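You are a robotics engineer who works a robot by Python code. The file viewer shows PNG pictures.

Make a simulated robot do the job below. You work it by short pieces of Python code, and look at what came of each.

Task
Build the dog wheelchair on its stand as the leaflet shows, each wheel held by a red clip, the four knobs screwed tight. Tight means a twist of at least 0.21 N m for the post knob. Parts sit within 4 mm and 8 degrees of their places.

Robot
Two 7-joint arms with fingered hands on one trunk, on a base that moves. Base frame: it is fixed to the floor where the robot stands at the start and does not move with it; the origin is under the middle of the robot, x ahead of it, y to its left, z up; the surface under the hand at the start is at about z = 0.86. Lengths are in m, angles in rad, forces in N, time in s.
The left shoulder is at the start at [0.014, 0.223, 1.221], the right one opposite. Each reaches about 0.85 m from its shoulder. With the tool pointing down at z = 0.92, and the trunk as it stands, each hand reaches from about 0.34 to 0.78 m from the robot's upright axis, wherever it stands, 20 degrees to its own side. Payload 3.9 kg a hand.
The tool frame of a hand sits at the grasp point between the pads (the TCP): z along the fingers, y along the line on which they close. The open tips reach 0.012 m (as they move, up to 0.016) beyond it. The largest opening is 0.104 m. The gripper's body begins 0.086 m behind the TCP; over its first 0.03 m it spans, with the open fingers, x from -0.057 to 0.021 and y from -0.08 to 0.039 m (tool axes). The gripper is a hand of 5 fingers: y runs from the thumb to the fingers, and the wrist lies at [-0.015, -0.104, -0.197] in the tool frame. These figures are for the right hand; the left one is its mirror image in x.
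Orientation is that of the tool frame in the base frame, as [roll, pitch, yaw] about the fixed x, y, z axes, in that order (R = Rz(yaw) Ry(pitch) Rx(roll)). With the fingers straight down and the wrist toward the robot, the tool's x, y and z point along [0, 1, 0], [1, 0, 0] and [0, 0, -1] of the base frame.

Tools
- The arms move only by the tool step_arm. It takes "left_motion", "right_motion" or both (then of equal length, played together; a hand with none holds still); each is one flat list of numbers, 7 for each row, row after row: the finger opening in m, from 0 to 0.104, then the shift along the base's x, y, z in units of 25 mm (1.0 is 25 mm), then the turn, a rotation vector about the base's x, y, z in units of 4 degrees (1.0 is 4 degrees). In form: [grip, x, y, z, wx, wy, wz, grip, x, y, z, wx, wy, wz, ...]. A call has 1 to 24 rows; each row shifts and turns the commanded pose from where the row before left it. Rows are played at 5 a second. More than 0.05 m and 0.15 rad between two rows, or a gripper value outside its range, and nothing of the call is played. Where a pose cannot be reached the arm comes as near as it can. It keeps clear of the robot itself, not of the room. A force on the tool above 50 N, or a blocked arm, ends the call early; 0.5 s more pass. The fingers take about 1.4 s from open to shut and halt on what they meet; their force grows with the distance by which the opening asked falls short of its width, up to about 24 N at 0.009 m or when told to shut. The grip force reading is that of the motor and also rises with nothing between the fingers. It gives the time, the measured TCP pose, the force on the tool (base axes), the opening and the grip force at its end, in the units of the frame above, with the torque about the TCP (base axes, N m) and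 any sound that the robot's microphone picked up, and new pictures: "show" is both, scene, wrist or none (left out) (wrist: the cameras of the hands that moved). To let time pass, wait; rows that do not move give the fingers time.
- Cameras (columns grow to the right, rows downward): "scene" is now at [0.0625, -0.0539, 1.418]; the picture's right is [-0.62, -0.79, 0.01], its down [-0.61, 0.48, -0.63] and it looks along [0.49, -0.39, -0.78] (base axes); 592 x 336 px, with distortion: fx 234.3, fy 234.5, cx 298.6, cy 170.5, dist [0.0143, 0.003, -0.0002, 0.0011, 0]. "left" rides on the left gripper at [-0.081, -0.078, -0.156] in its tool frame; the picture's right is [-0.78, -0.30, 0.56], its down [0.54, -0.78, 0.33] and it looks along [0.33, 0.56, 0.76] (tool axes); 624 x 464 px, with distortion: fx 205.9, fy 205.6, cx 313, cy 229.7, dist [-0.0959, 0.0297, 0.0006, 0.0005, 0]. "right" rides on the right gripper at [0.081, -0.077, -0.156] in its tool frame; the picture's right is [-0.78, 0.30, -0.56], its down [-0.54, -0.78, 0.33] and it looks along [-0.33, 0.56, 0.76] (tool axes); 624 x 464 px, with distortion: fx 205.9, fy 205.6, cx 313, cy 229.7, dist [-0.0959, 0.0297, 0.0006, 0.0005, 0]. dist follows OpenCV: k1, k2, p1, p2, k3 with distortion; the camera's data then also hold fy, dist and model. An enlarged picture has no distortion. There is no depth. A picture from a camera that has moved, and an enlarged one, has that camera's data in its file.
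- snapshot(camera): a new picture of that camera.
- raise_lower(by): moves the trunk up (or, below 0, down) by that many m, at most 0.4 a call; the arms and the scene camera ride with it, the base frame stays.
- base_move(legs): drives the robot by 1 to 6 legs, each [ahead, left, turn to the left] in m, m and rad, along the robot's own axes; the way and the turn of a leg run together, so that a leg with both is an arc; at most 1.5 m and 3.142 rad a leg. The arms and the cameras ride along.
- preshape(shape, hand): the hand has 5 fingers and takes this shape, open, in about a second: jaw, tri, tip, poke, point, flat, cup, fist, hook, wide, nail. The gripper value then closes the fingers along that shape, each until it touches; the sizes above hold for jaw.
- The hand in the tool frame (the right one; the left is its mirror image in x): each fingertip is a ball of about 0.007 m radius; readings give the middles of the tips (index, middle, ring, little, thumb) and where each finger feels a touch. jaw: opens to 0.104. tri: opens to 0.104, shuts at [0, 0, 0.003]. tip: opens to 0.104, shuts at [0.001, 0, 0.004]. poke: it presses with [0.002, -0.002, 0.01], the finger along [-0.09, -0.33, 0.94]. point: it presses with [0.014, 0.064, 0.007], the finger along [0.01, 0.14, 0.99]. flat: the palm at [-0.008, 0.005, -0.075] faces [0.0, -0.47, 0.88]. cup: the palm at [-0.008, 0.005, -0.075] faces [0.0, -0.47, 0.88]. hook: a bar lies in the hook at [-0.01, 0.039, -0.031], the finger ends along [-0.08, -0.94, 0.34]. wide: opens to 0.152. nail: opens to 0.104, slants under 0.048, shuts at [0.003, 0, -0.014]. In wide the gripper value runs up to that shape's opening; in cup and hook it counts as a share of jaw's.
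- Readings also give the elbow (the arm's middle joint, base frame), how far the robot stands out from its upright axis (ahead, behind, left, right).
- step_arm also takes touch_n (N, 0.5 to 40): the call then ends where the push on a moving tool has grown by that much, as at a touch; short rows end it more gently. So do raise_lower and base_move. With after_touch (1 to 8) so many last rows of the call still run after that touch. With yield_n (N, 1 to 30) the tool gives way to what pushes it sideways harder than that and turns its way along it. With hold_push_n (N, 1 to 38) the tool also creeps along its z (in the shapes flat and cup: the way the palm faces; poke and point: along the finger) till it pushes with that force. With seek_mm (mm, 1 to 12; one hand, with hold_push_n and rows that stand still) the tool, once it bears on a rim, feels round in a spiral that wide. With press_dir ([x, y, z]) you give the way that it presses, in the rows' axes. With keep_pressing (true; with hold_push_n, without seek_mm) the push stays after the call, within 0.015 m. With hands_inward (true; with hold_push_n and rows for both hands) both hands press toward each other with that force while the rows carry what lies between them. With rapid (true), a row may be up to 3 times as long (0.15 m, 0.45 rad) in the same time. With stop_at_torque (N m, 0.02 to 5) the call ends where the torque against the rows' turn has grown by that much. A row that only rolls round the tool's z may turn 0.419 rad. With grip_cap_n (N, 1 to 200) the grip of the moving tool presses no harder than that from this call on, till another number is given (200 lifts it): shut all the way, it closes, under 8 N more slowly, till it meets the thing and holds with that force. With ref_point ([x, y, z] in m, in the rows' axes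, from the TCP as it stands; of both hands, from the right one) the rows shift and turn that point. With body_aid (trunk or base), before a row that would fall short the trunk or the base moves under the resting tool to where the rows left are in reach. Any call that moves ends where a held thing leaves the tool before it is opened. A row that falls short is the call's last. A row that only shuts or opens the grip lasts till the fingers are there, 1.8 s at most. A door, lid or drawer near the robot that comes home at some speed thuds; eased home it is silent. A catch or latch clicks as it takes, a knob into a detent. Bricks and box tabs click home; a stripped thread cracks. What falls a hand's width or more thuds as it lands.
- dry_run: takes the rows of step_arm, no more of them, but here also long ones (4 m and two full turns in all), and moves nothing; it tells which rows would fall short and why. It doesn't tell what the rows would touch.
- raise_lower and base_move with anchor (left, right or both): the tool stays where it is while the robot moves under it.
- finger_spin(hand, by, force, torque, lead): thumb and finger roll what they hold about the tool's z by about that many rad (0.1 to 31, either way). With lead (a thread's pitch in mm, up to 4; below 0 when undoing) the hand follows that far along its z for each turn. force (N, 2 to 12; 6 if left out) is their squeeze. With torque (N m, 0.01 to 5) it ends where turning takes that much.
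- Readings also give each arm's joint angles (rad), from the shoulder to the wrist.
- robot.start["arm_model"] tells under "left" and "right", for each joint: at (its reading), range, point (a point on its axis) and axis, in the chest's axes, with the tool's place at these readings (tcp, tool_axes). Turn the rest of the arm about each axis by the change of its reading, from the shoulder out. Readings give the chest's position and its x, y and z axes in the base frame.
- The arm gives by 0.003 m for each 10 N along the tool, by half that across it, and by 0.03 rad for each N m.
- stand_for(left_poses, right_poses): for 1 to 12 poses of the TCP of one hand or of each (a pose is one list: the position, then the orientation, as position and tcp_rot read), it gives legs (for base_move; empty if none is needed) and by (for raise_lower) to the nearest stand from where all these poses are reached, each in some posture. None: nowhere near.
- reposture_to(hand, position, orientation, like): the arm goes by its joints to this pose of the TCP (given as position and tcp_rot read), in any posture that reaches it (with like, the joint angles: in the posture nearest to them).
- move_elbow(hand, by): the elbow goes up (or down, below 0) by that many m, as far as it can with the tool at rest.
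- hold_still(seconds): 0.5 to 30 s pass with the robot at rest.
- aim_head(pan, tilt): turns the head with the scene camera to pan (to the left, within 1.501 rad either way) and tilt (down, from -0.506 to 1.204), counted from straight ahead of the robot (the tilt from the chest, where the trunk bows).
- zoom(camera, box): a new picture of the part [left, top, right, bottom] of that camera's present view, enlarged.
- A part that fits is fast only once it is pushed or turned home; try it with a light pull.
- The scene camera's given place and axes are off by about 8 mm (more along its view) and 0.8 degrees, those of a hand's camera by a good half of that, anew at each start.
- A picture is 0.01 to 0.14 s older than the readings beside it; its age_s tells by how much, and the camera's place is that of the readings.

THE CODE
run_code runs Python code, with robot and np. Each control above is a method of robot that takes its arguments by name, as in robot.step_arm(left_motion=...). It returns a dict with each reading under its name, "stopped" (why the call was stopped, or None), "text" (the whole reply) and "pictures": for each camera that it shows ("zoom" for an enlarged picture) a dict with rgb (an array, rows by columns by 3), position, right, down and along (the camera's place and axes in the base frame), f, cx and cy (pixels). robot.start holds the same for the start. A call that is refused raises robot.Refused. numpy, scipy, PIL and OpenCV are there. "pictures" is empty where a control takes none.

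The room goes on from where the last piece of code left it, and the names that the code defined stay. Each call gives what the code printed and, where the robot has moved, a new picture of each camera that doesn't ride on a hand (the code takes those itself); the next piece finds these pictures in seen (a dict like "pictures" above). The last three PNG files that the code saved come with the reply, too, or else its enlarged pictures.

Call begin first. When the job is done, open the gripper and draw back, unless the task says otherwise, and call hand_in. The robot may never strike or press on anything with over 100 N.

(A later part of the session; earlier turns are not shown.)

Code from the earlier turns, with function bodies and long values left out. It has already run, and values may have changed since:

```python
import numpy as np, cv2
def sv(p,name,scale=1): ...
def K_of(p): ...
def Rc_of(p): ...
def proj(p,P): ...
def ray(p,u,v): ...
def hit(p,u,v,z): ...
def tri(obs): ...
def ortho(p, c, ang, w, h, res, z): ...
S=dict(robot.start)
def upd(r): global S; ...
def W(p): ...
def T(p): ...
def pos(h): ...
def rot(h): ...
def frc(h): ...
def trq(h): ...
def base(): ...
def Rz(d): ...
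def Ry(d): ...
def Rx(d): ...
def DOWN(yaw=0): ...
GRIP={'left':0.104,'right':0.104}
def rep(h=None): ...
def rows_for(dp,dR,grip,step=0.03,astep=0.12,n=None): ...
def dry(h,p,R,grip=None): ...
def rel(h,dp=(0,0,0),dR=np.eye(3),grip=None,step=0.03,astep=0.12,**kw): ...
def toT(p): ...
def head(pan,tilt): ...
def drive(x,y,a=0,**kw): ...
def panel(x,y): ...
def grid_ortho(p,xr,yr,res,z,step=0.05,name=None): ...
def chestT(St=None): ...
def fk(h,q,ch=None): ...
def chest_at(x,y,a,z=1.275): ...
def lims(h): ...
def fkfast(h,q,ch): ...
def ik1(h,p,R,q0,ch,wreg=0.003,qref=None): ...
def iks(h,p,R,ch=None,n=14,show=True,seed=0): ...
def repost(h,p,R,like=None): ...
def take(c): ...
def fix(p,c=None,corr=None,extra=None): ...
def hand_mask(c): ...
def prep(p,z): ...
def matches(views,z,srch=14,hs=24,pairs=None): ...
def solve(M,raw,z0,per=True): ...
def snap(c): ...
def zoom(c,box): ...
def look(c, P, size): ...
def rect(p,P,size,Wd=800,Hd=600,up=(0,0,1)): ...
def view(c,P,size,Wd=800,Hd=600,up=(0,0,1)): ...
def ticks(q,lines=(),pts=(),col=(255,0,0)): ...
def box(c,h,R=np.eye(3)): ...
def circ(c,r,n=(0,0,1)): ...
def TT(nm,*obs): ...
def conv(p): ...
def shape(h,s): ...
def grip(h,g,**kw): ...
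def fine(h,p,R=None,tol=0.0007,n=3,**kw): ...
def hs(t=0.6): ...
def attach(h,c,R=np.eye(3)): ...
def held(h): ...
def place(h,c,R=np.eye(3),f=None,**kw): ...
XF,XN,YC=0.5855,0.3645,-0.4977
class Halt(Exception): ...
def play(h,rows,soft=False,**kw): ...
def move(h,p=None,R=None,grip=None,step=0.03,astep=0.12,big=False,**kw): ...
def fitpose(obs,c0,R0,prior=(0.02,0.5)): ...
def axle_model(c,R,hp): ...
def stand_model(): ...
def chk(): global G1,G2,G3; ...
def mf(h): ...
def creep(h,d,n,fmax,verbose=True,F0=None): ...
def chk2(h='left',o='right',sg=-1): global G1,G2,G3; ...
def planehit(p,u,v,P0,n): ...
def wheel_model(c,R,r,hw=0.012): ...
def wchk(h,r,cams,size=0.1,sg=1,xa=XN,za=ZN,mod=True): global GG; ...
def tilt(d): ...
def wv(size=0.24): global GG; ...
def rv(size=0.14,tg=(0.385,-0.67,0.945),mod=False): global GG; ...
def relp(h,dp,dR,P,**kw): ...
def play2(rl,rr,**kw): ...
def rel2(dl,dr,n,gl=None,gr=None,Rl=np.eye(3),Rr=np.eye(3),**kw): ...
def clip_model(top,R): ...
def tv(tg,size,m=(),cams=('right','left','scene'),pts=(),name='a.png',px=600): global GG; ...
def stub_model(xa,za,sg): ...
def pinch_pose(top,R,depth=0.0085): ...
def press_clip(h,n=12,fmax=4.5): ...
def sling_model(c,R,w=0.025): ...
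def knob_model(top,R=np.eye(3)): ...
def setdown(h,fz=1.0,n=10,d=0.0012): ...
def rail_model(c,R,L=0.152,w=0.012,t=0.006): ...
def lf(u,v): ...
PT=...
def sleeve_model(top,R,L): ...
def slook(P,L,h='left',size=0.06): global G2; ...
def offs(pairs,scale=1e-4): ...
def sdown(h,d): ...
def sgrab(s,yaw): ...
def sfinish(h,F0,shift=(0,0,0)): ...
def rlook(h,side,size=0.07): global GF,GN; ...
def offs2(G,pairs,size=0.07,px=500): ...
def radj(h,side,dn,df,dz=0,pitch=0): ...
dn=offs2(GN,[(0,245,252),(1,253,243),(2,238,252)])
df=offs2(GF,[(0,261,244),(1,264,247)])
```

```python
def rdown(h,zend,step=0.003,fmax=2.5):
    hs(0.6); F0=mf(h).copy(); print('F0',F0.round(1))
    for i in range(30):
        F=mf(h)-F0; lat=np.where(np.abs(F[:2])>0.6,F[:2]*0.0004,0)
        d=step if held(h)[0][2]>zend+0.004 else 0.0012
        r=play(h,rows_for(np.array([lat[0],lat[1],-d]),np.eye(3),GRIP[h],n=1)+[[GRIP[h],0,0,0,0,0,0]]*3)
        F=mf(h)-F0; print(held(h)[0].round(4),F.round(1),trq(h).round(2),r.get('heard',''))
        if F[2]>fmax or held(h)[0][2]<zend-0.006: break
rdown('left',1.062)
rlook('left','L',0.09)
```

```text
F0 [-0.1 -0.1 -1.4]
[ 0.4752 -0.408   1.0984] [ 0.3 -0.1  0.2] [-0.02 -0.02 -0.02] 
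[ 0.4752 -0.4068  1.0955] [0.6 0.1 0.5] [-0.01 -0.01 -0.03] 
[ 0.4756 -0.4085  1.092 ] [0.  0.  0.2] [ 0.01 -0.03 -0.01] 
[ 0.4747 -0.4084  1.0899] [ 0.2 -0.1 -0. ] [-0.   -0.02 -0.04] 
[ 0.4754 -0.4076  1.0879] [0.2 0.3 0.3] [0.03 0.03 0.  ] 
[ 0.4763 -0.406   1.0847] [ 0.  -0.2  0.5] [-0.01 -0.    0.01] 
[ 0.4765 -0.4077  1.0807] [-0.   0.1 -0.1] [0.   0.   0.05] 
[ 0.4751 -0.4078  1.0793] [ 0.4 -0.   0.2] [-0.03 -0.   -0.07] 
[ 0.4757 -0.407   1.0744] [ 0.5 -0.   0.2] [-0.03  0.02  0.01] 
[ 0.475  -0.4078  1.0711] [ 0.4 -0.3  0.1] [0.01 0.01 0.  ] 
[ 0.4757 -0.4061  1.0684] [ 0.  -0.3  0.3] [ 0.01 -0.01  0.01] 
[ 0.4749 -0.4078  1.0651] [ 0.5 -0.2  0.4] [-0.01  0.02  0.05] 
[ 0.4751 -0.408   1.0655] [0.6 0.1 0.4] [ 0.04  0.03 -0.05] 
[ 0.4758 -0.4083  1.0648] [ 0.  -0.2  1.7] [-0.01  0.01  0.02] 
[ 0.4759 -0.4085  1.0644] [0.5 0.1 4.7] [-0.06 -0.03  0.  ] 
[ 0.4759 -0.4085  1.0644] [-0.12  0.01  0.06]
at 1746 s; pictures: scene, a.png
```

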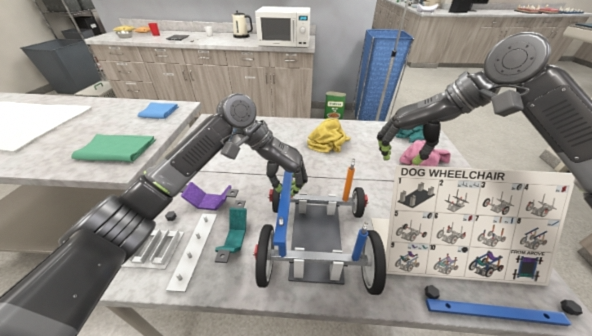

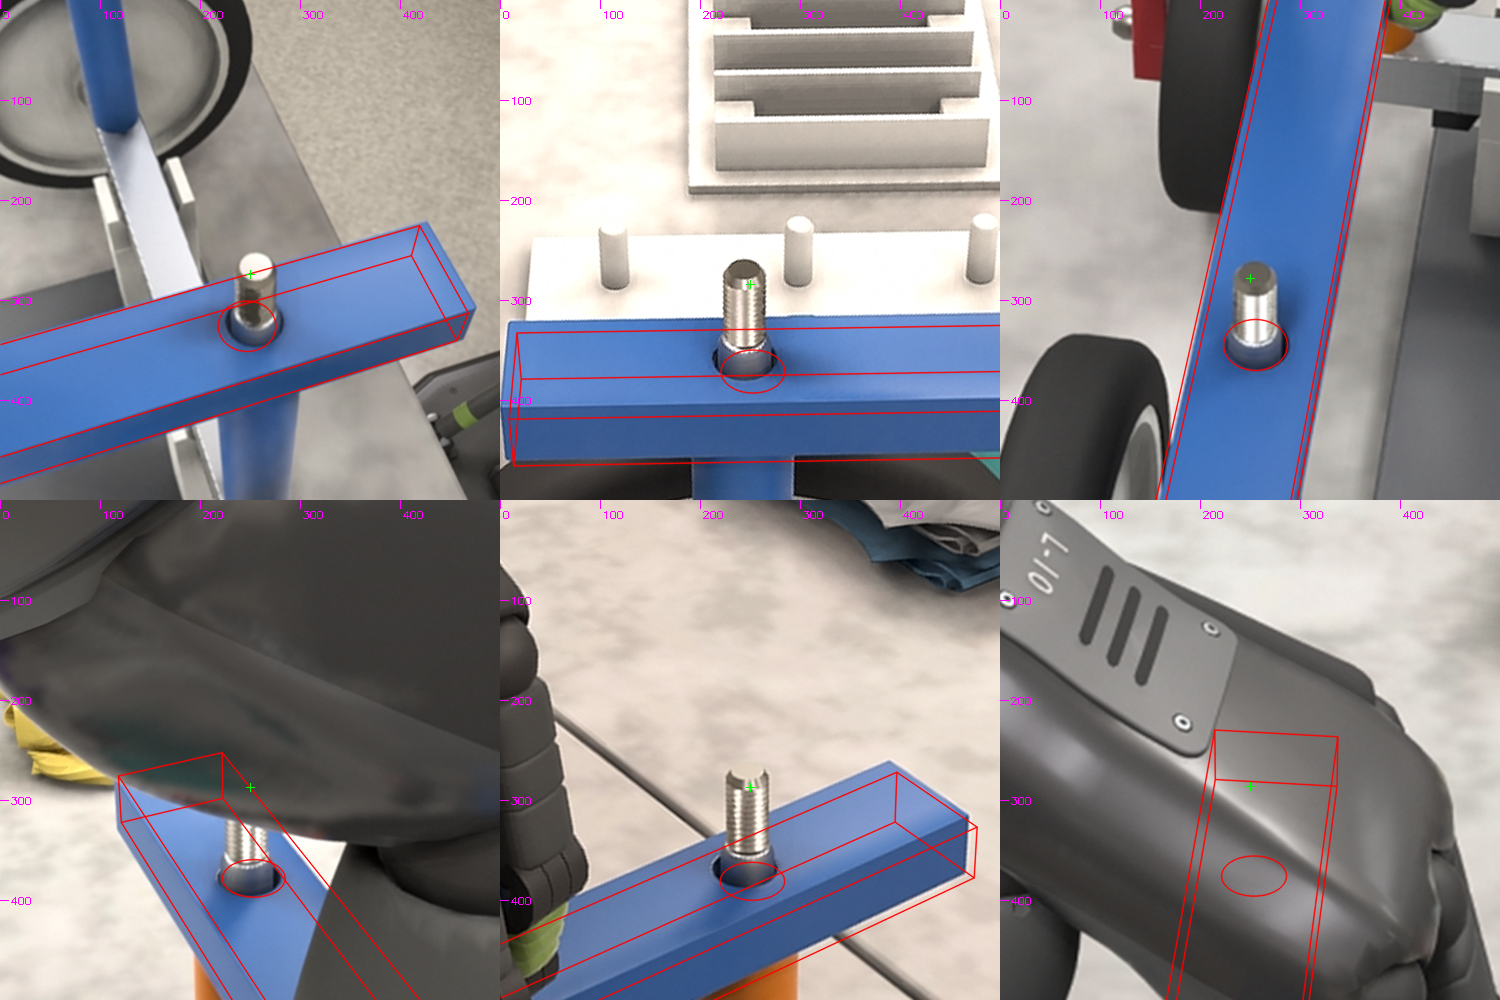

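```python
rel('left',[0,0,0.001]); grip('left',0.044); hs(0.5); print(mf('left'))
rel('left',[0,0,0.06],step=0.02)
move('left',[0.40,-0.25,1.20],DOWN(-75))
move('right',[0.37,-0.62,1.20],DOWN(72))
drive(-0.12,-0.82,0)
p=head(-0.1,0.9)
move('right',[0.30,-0.94,1.10],DOWN(35))
shape('right','jaw'); grip('right',0.044)
cR2=np.array([0.3023,-0.9275,0.865]); RR2=Rz(-90.9)
move('right',[0.3023,-0.9245,0.93],DOWN(-0.9)); hs(0.6)
m=rail_model(cR2,RR2)
GA=[view(k,cR2+RR2@[0.125,0,0],0.09,500,500) for k in('right','scene','left')]
GB=[view(k,cR2+RR2@[-0.125,0,0],0.09,500,500) for k in('right','scene','left')]
sv(np.vstack([np.hstack([ticks(g,m) for g in GA]),np.hstack([ticks(g,m) for g in GB])]),'a.png'); rep()
```

```text
[-0.23313547  0.43514119  0.16      ]
base [-0.115 -0.816 -0.001] None
left p [ 0.3087 -0.5992  1.1985] y [ 0.259 -0.966  0.001] z [-0.004 -0.002 -1.   ] F [ 0.2 -1.2 -0.1] M [-0.    0.01  0.  ] gap 0.0421 gf 0.0 el [ 0.11 -0.36  1.2 ]
right p [ 0.3017 -0.922   0.9297] y [ 1.    -0.016 -0.006] z [-0.006 -0.002 -1.   ] F [-0.3  0.7 -1.1] M [ 0.01 -0.03  0.04] gap 0.0444 gf 0.2 el [ 0.09 -1.22  1.09]
{'left_mean force': [0.12, -0.01, 0.04], 'right_mean force': [0.29, -0.25, -0.1]}
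at 1765 s; pictures: scene, a.png
```

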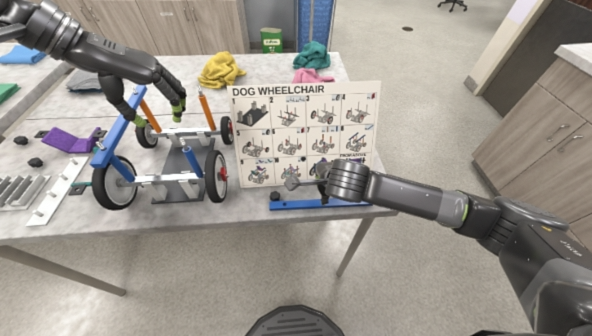

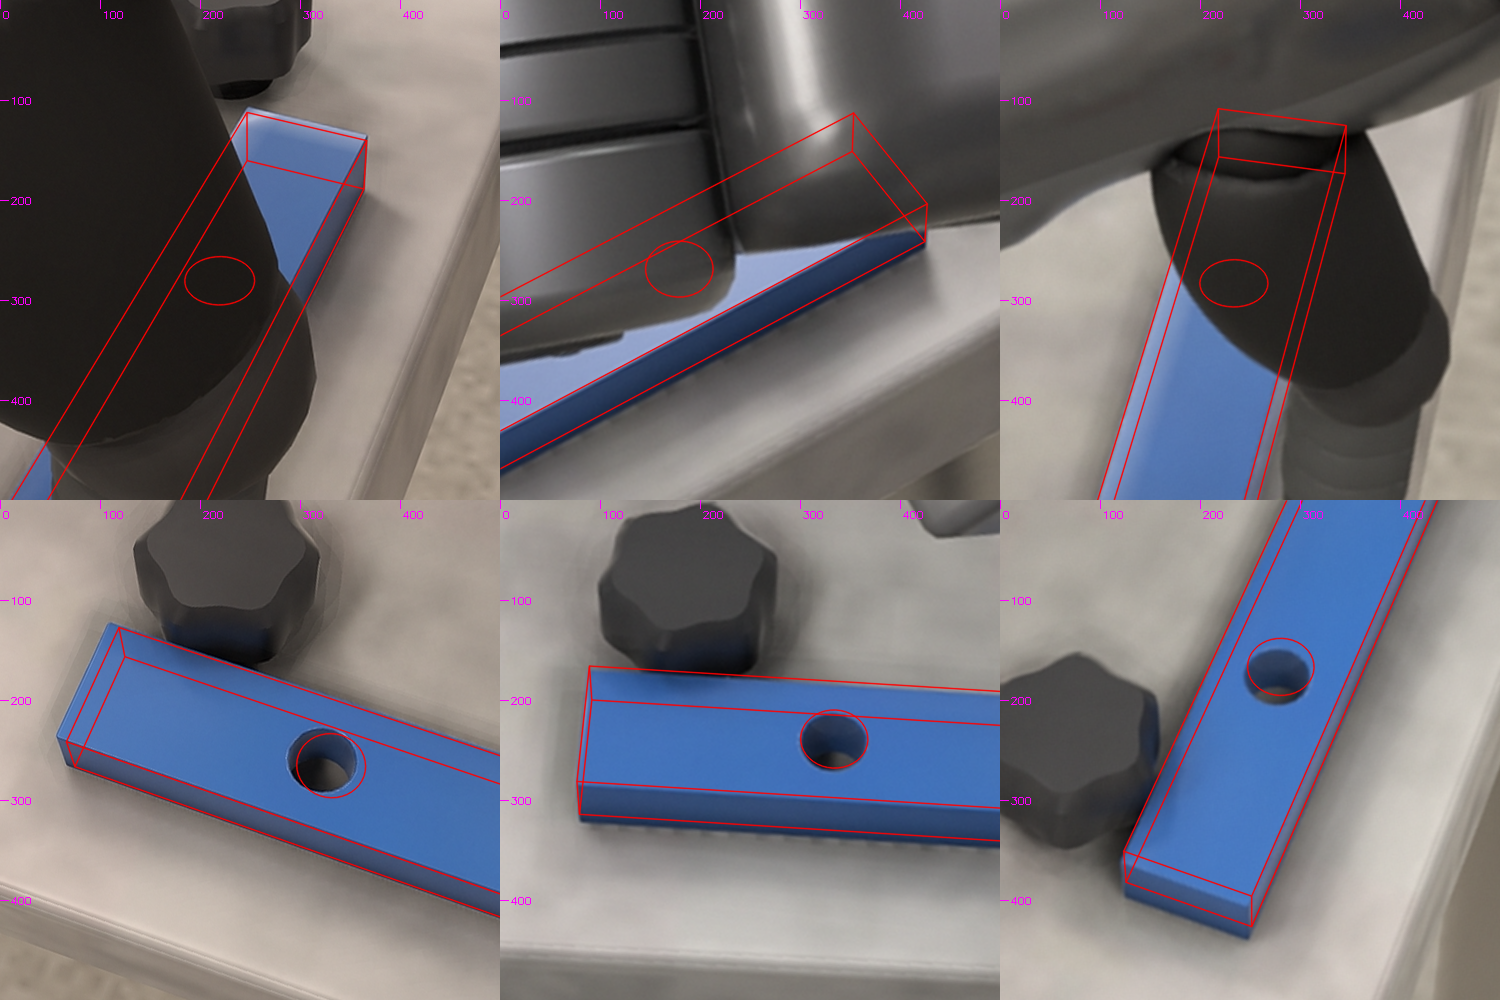

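```python
Rg=DOWN(3.0)
fine('right',[0.3012,-0.9245,0.878],Rg,step=0.012)
setdown('right',fz=0.8,n=7)
rel('right',[0,0,0.0012])
grip('right',0.018); hs(0.5)
attach('right',cR2,RR2)
rel('right',[-0.003,0,0.003]); grip('right',0.0125); rel('right',[-0.003,0,0.03],step=0.008); hs(0.6); rep('right')
tv([0.32,-0.80,0.88],0.12,cams=('right','scene','left'),px=400,name='b.png')
move('right',[0.29,-0.925,1.05],Rg,step=0.02)
move('right',[0.28,-0.92,1.17],DOWN(45),astep=0.05,step=0.02)
move('right',[0.31,-0.92,1.17],DOWN(93),astep=0.05,step=0.02); hs(0.5); rep('right'); print(S['right_joint angles'])
drive(-0.03,-0.53,0); hs(0.5); rep()
```

```text
[ 0.3013 -0.9241  0.876 ] [ 0.  -0.2 -0.1] [0.01 0.01 0.03] 
[ 0.3003 -0.9231  0.8755] [-0.1  0.2 -0.3] [-0.02 -0.04  0.04] 
[ 0.3011 -0.9233  0.8763] [-0.3 -0.1 -0.1] [-0.01 -0.01  0.03] 
[ 0.3016 -0.9259  0.8733] [-0.4 -0.3  0.2] [0.   0.   0.02] 
[ 0.3003 -0.9227  0.8715] [-0.2 -0.   0.4] [-0.02 -0.02  0.02] 
held at [ 0.2978 -0.927   0.8626]
right p [ 0.2941 -0.9244  0.907 ] y [ 0.999  0.052 -0.005] z [-0.005  0.002 -1.   ] F [ 0.1  0.3 -1.3] M [ 0.01  0.01 -0.01] gap 0.0187 gf 16.5 el [ 0.08 -1.23  1.09]
{'left_mean force': [0.34, -0.1, 0.17], 'right_mean force': [0.07, -0.21, -1.39], 'right_touch': [[0.0062, 0.0125, 0.0047], [-0.0106, 0.0117, 0.0044], [-0.0275, 0.0111, 0.0016], None, [0.0, -0.0121, 0.0028]]}
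right p [ 0.3091 -0.9184  1.1713] y [-0.056  0.998 -0.001] z [ 0.007 -0.    -1.   ] F [-0.5  0.5 -1.1] M [0.03 0.   0.  ] gap 0.0191 gf 17.3 el [ 0.16 -1.22  1.2 ]
{'left_mean force': [0.21, 0.11, 0.18], 'right_mean force': [0.18, 0.27, -1.58], 'right_touch': [[0.006, 0.0121, 0.0035], [-0.0096, 0.0113, 0.0046], [-0.0271, 0.0102, 0.0007], None, [-0.0003, -0.0116, 0.0022]]}
[1.237, 0.607, -0.794, 1.717, 1.733, -1.632, -0.565]
base [-0.026 -0.535 -0.002] None
left p [ 0.3962 -0.3174  1.1993] y [ 0.257 -0.966  0.003] z [-0.001 -0.003 -1.   ] F [0.1 0.8 0.7] M [0.01 0.   0.  ] gap 0.0421 gf 0.0 el [ 0.2  -0.08  1.19]
right p [ 0.3952 -0.6352  1.1708] y [-0.053  0.999 -0.002] z [ 0.006 -0.001 -1.   ] F [ 0.1 -0.6 -1.9] M [ 0.01  0.04 -0.01] gap 0.0188 gf 17.6 el [ 0.25 -0.93  1.2 ]
{'left_mean force': [0.18, -0.21, 0.39], 'right_mean force': [-0.24, 0.19, -1.02], 'right_touch': [[0.0054, 0.0121, 0.0037], [-0.0103, 0.0105, 0.0041], [-0.0271, 0.0102, 0.0008], None, [0.0009, -0.0121, 0.0035]]}
at 1792 s; pictures: scene, b.png
```

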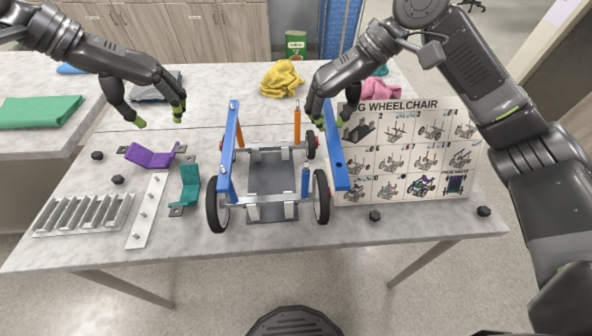

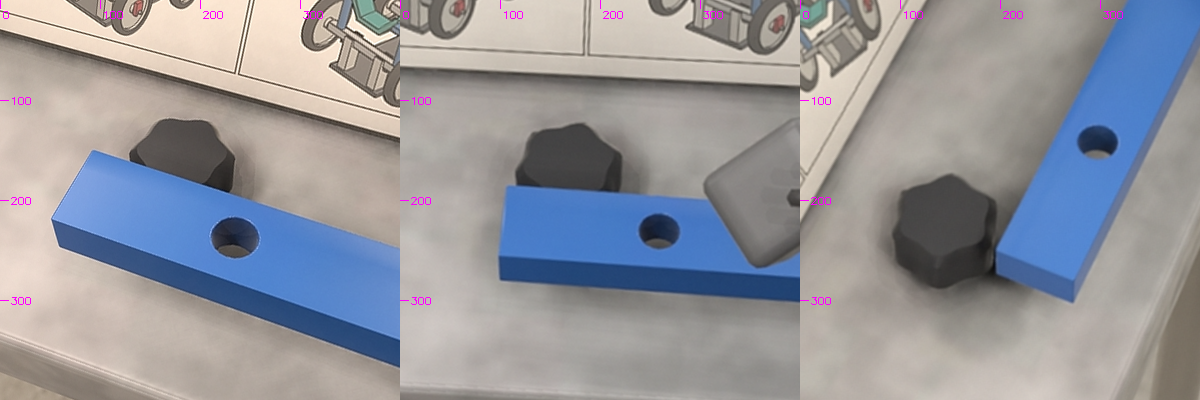

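```python
move('left',[0.47,-0.33,1.19],DOWN(-72))
cRr=np.array([0.4757,YC-0.09,1.112])
place('right',cRr+[0,0,0.03],np.eye(3),astep=0.05,step=0.02)
place('right',cRr,np.eye(3),step=0.012)
p=head(-0.05,0.7); hs(0.8)
rlook('right','R')
```

```text
[ 0.4761 -0.5863  1.112 ] [-0.34 -0.08 -0.09]
at 1798 s; pictures: scene, a.png
```

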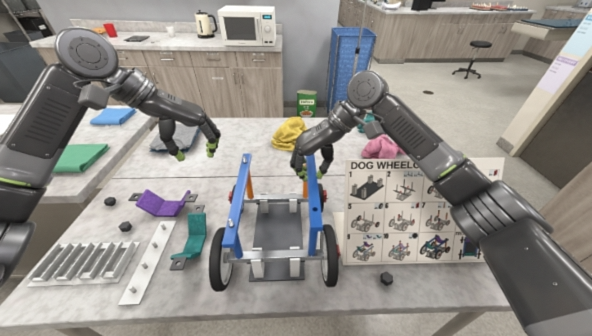

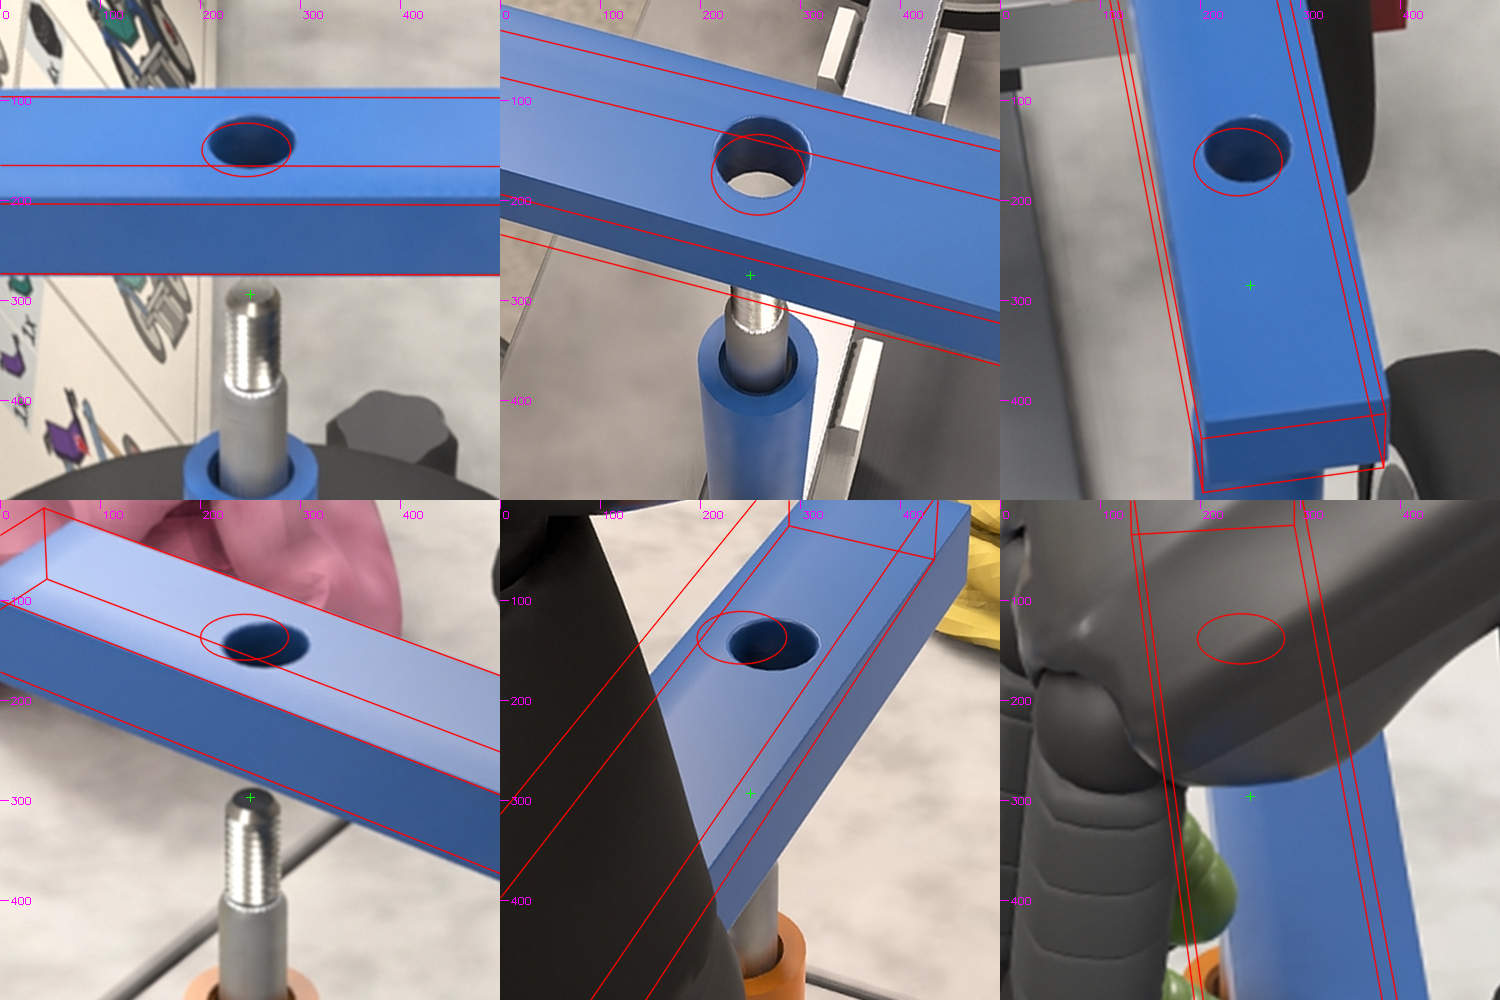

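```python
dn=offs2(GN,[(0,252,253),(1,262,255),(2,248,259)])
df=offs2(GF,[(0,266,253),(1,274,243)])
radj('right','R',dn,df,dz=-0.009,pitch=-0.4)
rlook('right','R')
```

```text
shift [-0.3 -1.6] res [0.2 0.2 0.1] [[-1.0, -0.0], [0.96, 0.28], [-0.16, -0.99]]
shift [-0.9  4.3] res [0. 0.] [[-0.81, -0.59], [0.4, -0.92]]
[ 0.4758 -0.5877  1.103 ] [0. 0. 0.]
at 1800 s; pictures: scene, a.png
```

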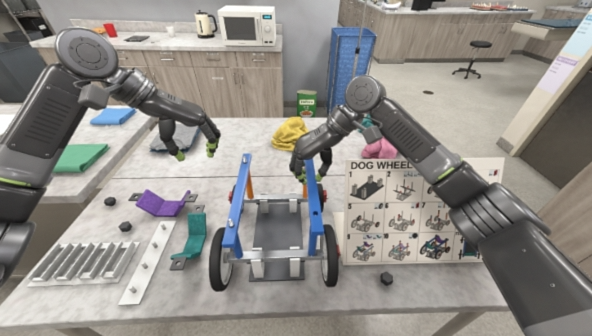

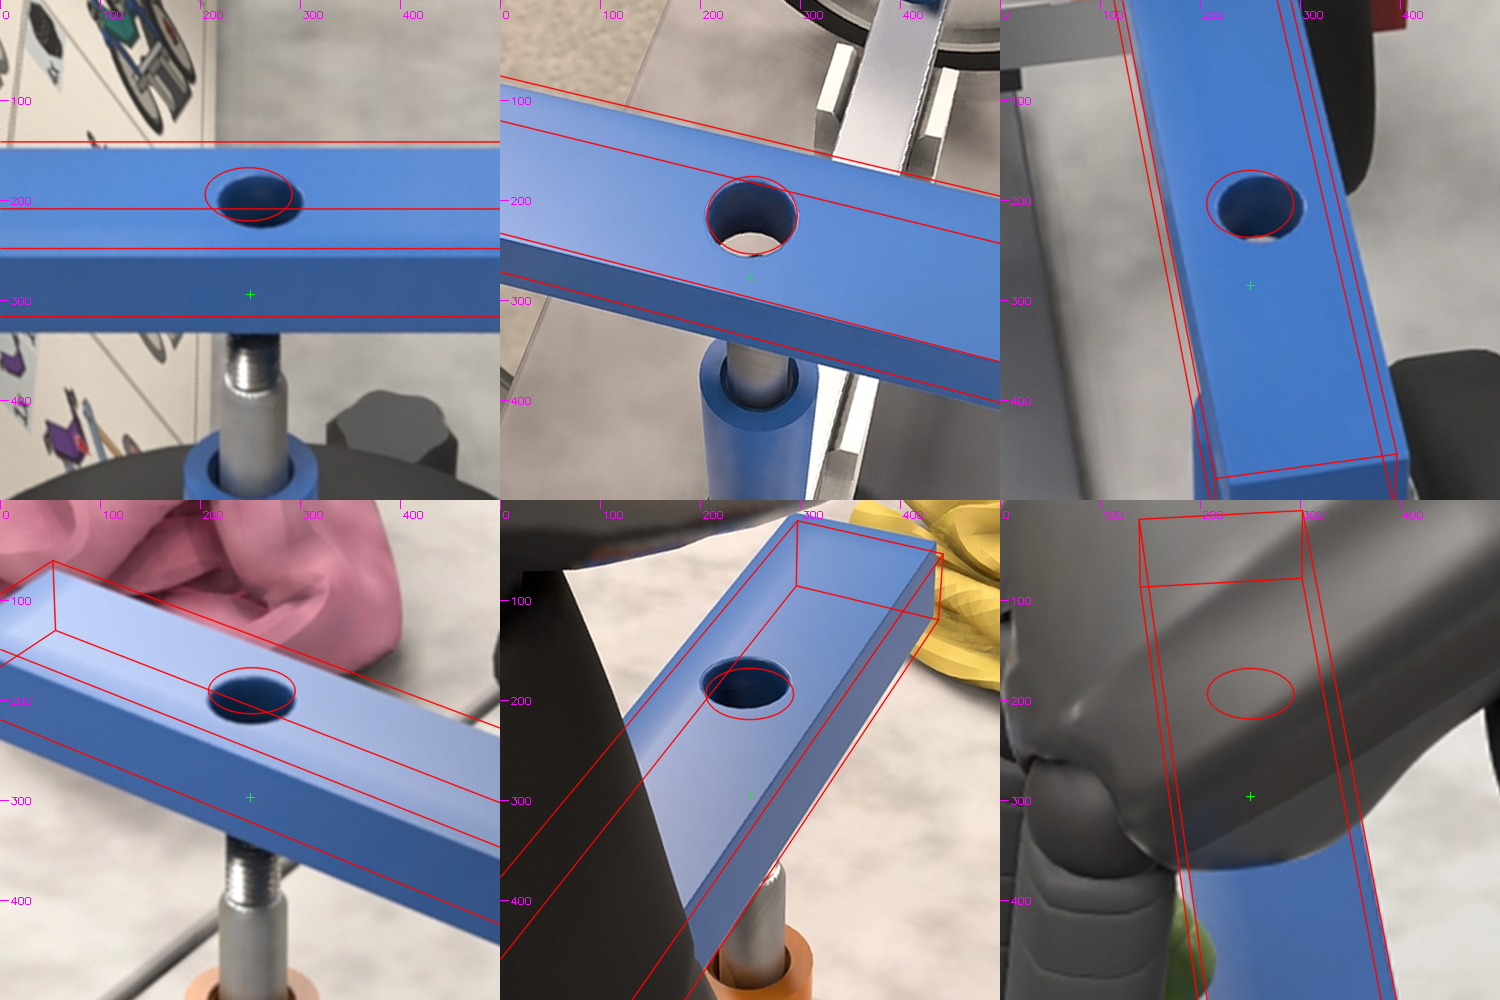

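```python
rel('right',[0.0006,-0.0002,0])
rdown('right',1.063,fmax=2.2)
rlook('right','R',0.09)
```

```text
F0 [-0.2  0.1 -1.1]
[ 0.4765 -0.5874  1.1006] [ 0.2  0.1 -0.4] [-0.01  0.03 -0.04] 
[ 0.4764 -0.5863  1.0961] [ 0.4 -0.3  0. ] [-0.01 -0.03  0.02] 
[ 0.4761 -0.5877  1.093 ] [0.2 0.2 0.1] [0. 0. 0.] 
[ 0.4748 -0.5869  1.0909] [ 0.3 -0.3 -0.1] [-0.02  0.   -0.04] 
[ 0.4771 -0.5861  1.0881] [-0.  -0.2 -0.5] [0.01 0.01 0.  ] 
[ 0.4764 -0.5868  1.0839] [ 0.2  0.2 -0.4] [-0.04 -0.01 -0.01] 
[ 0.4763 -0.5874  1.0823] [ 0.7  0.6 -0. ] [-0.    0.01 -0.02] 
[ 0.4777 -0.5874  1.0799] [-0.   0.1 -0. ] [-0.06  0.03 -0.01] 
[ 0.4771 -0.5871  1.0763] [ 0.9  0.4 -0.2] [-0.02 -0.02 -0.01] 
[ 0.4766 -0.5891  1.0732] [ 0.5  0.1 -0.1] [ 0.01  0.03 -0.05] 
[ 0.477  -0.5879  1.0704] [ 0.2 -0.   0.2] [ 0.07  0.03 -0.04] 
[ 0.4778 -0.5875  1.0693] [0.5 0.3 0.4] [ 0.03 -0.01 -0.06] 
[ 0.4767 -0.5876  1.0657] [-0.3  0.   2.8] [ 0.03 -0.03 -0.03] 
[ 0.4767 -0.5876  1.0657] [-0.06 -0.01 -0.  ]
at 1813 s; pictures: scene, a.png
```

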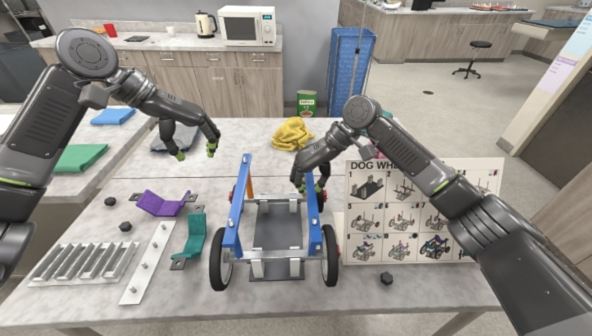

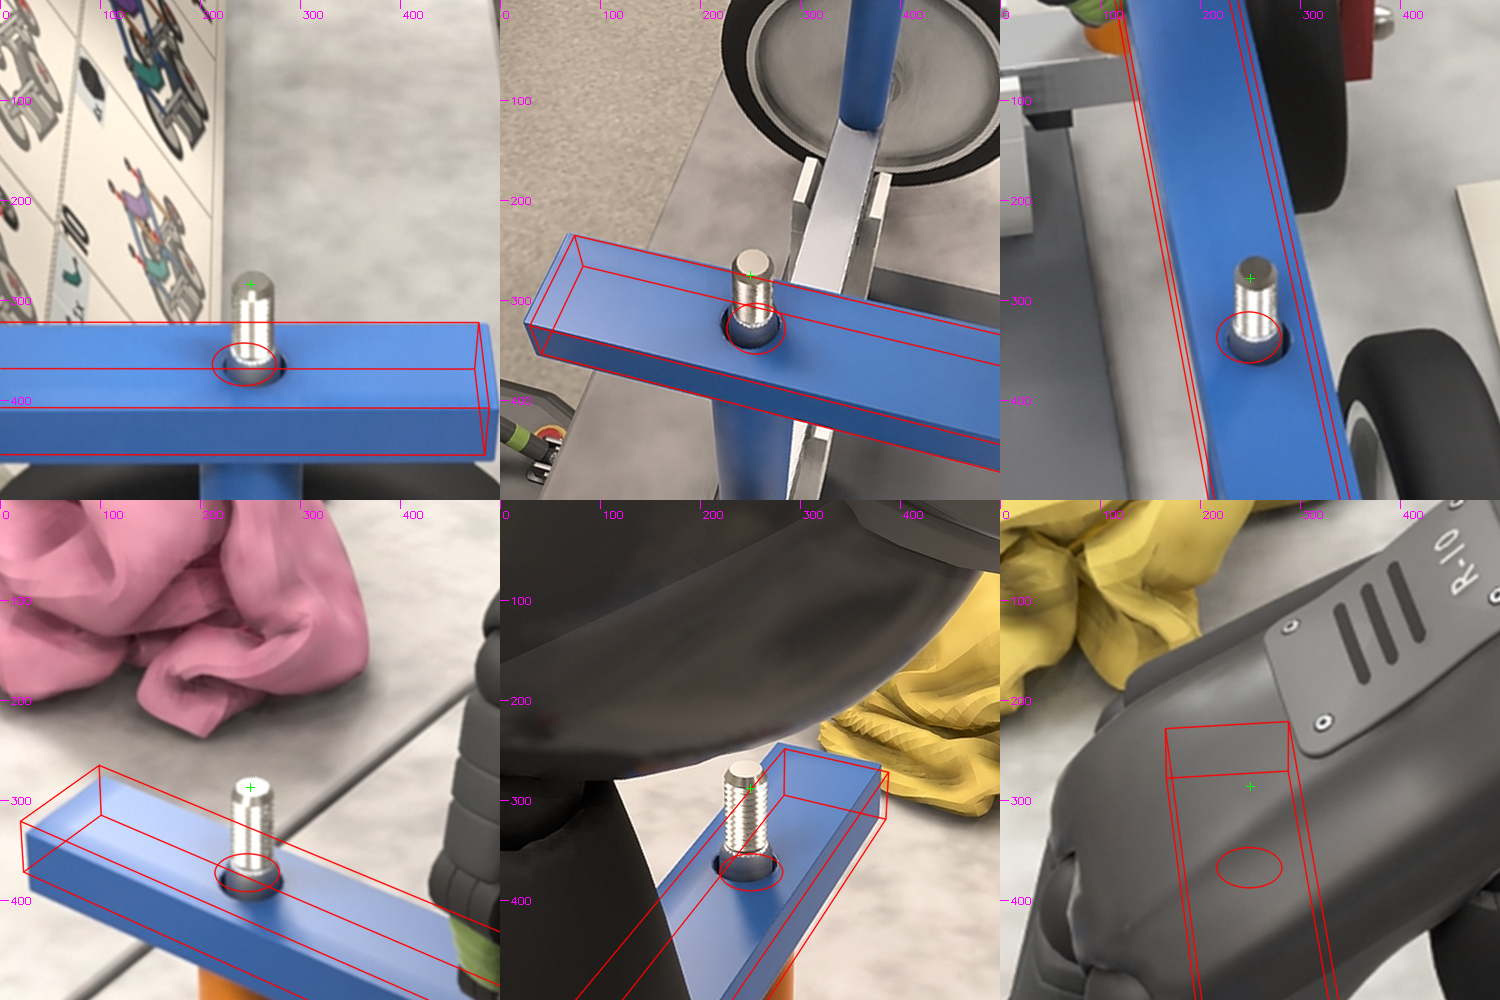

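```python
rel('right',[0,0,0.001]); grip('right',0.044); hs(0.5); print(mf('right'))
rel('right',[0,0,0.06],step=0.02)
move('right',[0.40,-0.70,1.20],DOWN(72))
move('left',[0.42,-0.28,1.19],DOWN(-50))
drive(0.0,-0.36,0)
shape('left','tri'); grip('left',0.086)
move('left',[0.59,-0.10,1.02],DOWN(0)); 
p=head(0.35,0.8); hs(0.6)
hA=np.array([0.598,-0.031,0.92]); hB=np.array([0.594,-0.211,0.92])
GA=[view(k,hA,0.07,500,500) for k in('left','right','scene')]
GB=[view(k,hB,0.07,500,500) for k in('left','right','scene')]
sv(np.vstack([np.hstack([ticks(g) for g in GA]),np.hstack([ticks(g) for g in GB])]),'a.png'); rep()
```

```text
[ 0.39259077 -0.45909965 -0.08      ]
base [-0.005 -0.359 -0.005] None
left p [ 0.5889 -0.1021  1.017 ] y [ 1.    -0.003  0.006] z [ 0.006 -0.001 -1.   ] F [ 0.9  0.  -1.1] M [-0.01  0.01  0.  ] gap 0.0872 gf 0.0 el [0.22 0.06 1.13]
right p [ 0.4223 -0.5292  1.1976] y [0.308 0.952 0.006] z [-0.     0.006 -1.   ] F [ 0.1 -0.2 -0.7] M [-0.03 -0.01 -0.02] gap 0.044 gf 0.1 el [ 0.23 -0.81  1.22]
{'left_mean force': [0.09, -0.11, 0.18], 'right_mean force': [-0.13, -0.02, 0.25]}
at 1829 s; pictures: scene, a.png
```

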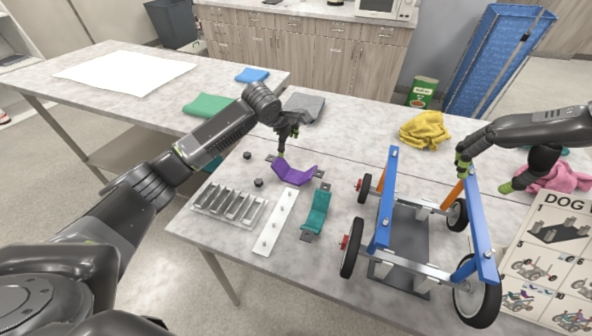

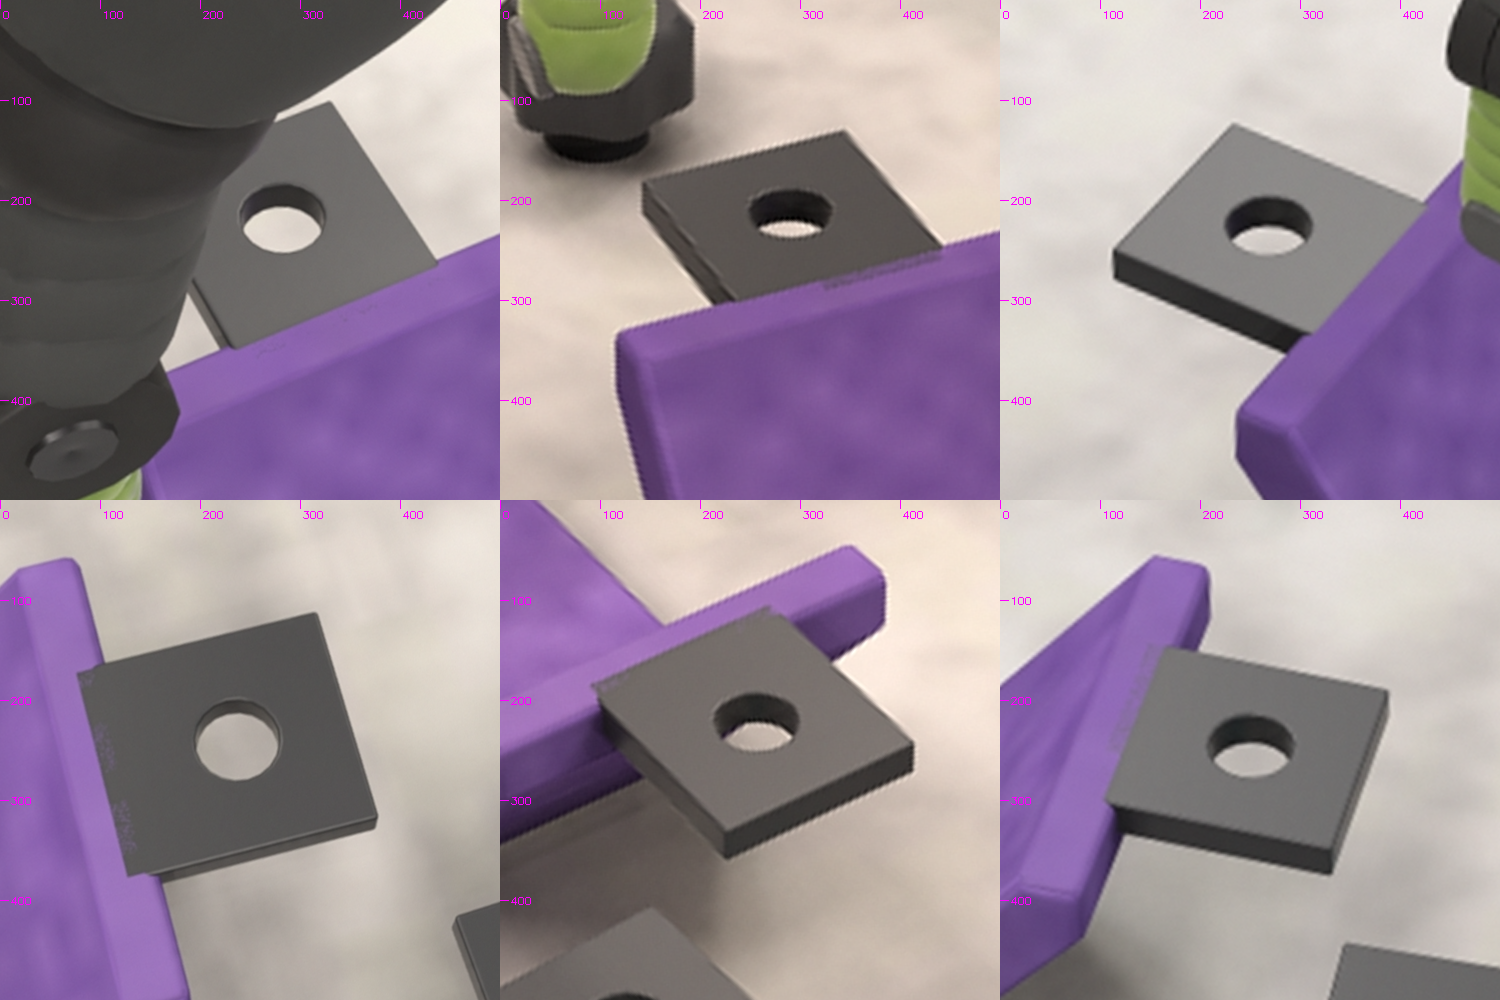

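```python
hA=TT('A',(GA[0],282,218),(GA[1],290,213),(GA[2],269,226))
hB=TT('B',(GB[0],238,239),(GB[1],256,222),(GB[2],251,246))
cP=(hA+hB)/2; cP[2]=0.921; yP=np.degrees(np.arctan2(*(hA-hB)[[1,0]])); print(cP,yP,np.linalg.norm(hA-hB))
RP=Rz(yP); Rg=DOWN(yP-90)
move('left',[cP[0],cP[1],0.94],Rg)
fine('left',[cP[0],cP[1],0.885],Rg,step=0.012); hs(0.6); rep('left')
tips=[pos('left')+rot('left')@np.array(S['left_fingertips'][i]) for i in range(5)]; print(np.round(tips,4))
tv([cP[0],cP[1],0.885],0.2,sling_model(cP,RP,0.033),cams=('left','right','scene'),pts=tips)
```

```text
A [ 0.6035 -0.0307  0.9227] [ 4.2 11.5 14.2]
B [ 0.5954 -0.2101  0.9217] [ 2.6 11.7 13.5]
[ 0.5994429  -0.12039838  0.921     ] 87.3889894367058 0.17951472953742928
left p [ 0.599  -0.1218  0.8839] y [ 0.999 -0.05   0.005] z [ 0.005  0.002 -1.   ] F [-0.8  0.1  0.7] M [ 0.03 -0.01 -0.02] gap 0.0872 gf 0.1 el [0.22 0.02 1.08]
{'left_mean force': [-0.04, 0.23, 0.08], 'right_mean force': [0.29, -0.12, -0.31]}
[[ 0.6489 -0.1335  0.8798]
 [ 0.6494 -0.1159  0.8796]
 [ 0.5934 -0.0969  0.9385]
 [ 0.5927 -0.086   0.9456]
 [ 0.5483 -0.1204  0.8802]]
at 1834 s; pictures: scene, a.png
```

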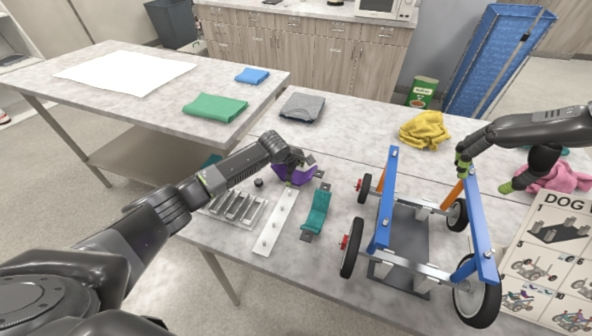

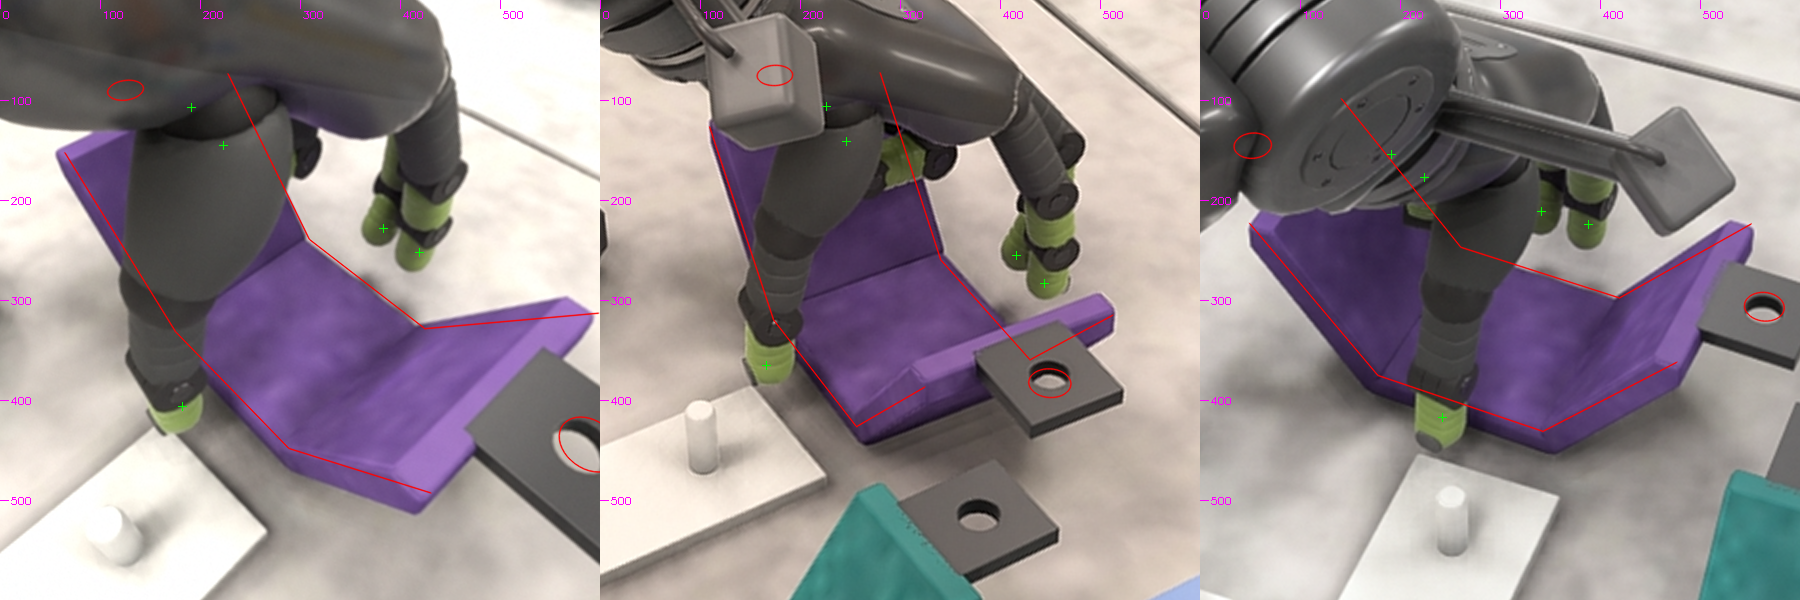

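```python
grip('left',0.079); rel('left',[0.0005,0.001,-0.006])
setdown('left',fz=0.8,n=8)
rel('left',[0,0,0.0008])
grip('left',0.058); hs(0.6); rep('left')
attach('left',cP,RP)
rel('left',[0,0,0.02],step=0.005); hs(0.8); rep('left')
c,R=held('left'); tv(c-[0,0,0.035],0.24,sling_model(c,R,0.034),cams=('left','right','scene'))
```

```text
[ 0.5994 -0.1208  0.8766] [-0.1 -0.3 -0.2] [-0.01  0.04  0.03] 
[ 0.6004 -0.12    0.8756] [-0.3  0.   0.4] [-0.02  0.02  0.01] 
[ 0.5997 -0.1204  0.873 ] [-0.1 -0.2  0. ] [0.01 0.   0.02] 
[ 0.6008 -0.1198  0.8729] [-0.   0.1  0. ] [-0.02  0.02 -0.01] 
[ 0.6004 -0.1207  0.8719] [-0.3  0.3  0.9] [ 0.02 -0.06  0.  ] 
held at [ 0.6009 -0.118   0.864 ]
left p [ 0.6005 -0.1206  0.8726] y [ 0.999 -0.05   0.006] z [ 0.006 -0.    -1.   ] F [-0.4  0.1  0.7] M [-0.02  0.02  0.01] gap 0.0621 gf 11.5 el [0.22 0.02 1.08]
{'left_mean force': [0.12, 0.11, 0.44], 'left_touch': [[-0.009, 0.0328, 0.0037], [0.009, 0.0332, 0.0035], None, None, [-0.0002, -0.035, 0.0032]], 'right_mean force': [-0.1, -0.03, -0.28]}
left p [ 0.5997 -0.12    0.891 ] y [ 0.999 -0.05   0.006] z [ 0.006 -0.    -1.   ] F [ 0.2  0.2 -1.1] M [ 0.03 -0.01 -0.04] gap 0.0621 gf 11.6 el [0.22 0.03 1.09]
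{'left_mean force': [-0.02, -0.26, -0.69], 'left_touch': [[-0.008, 0.0331, 0.0047], [0.0092, 0.0324, 0.0048], None, None, [0.0004, -0.0347, 0.0031]], 'right_mean force': [0.0, -0.09, 0.17]}
at 1845 s; pictures: scene, a.png
```

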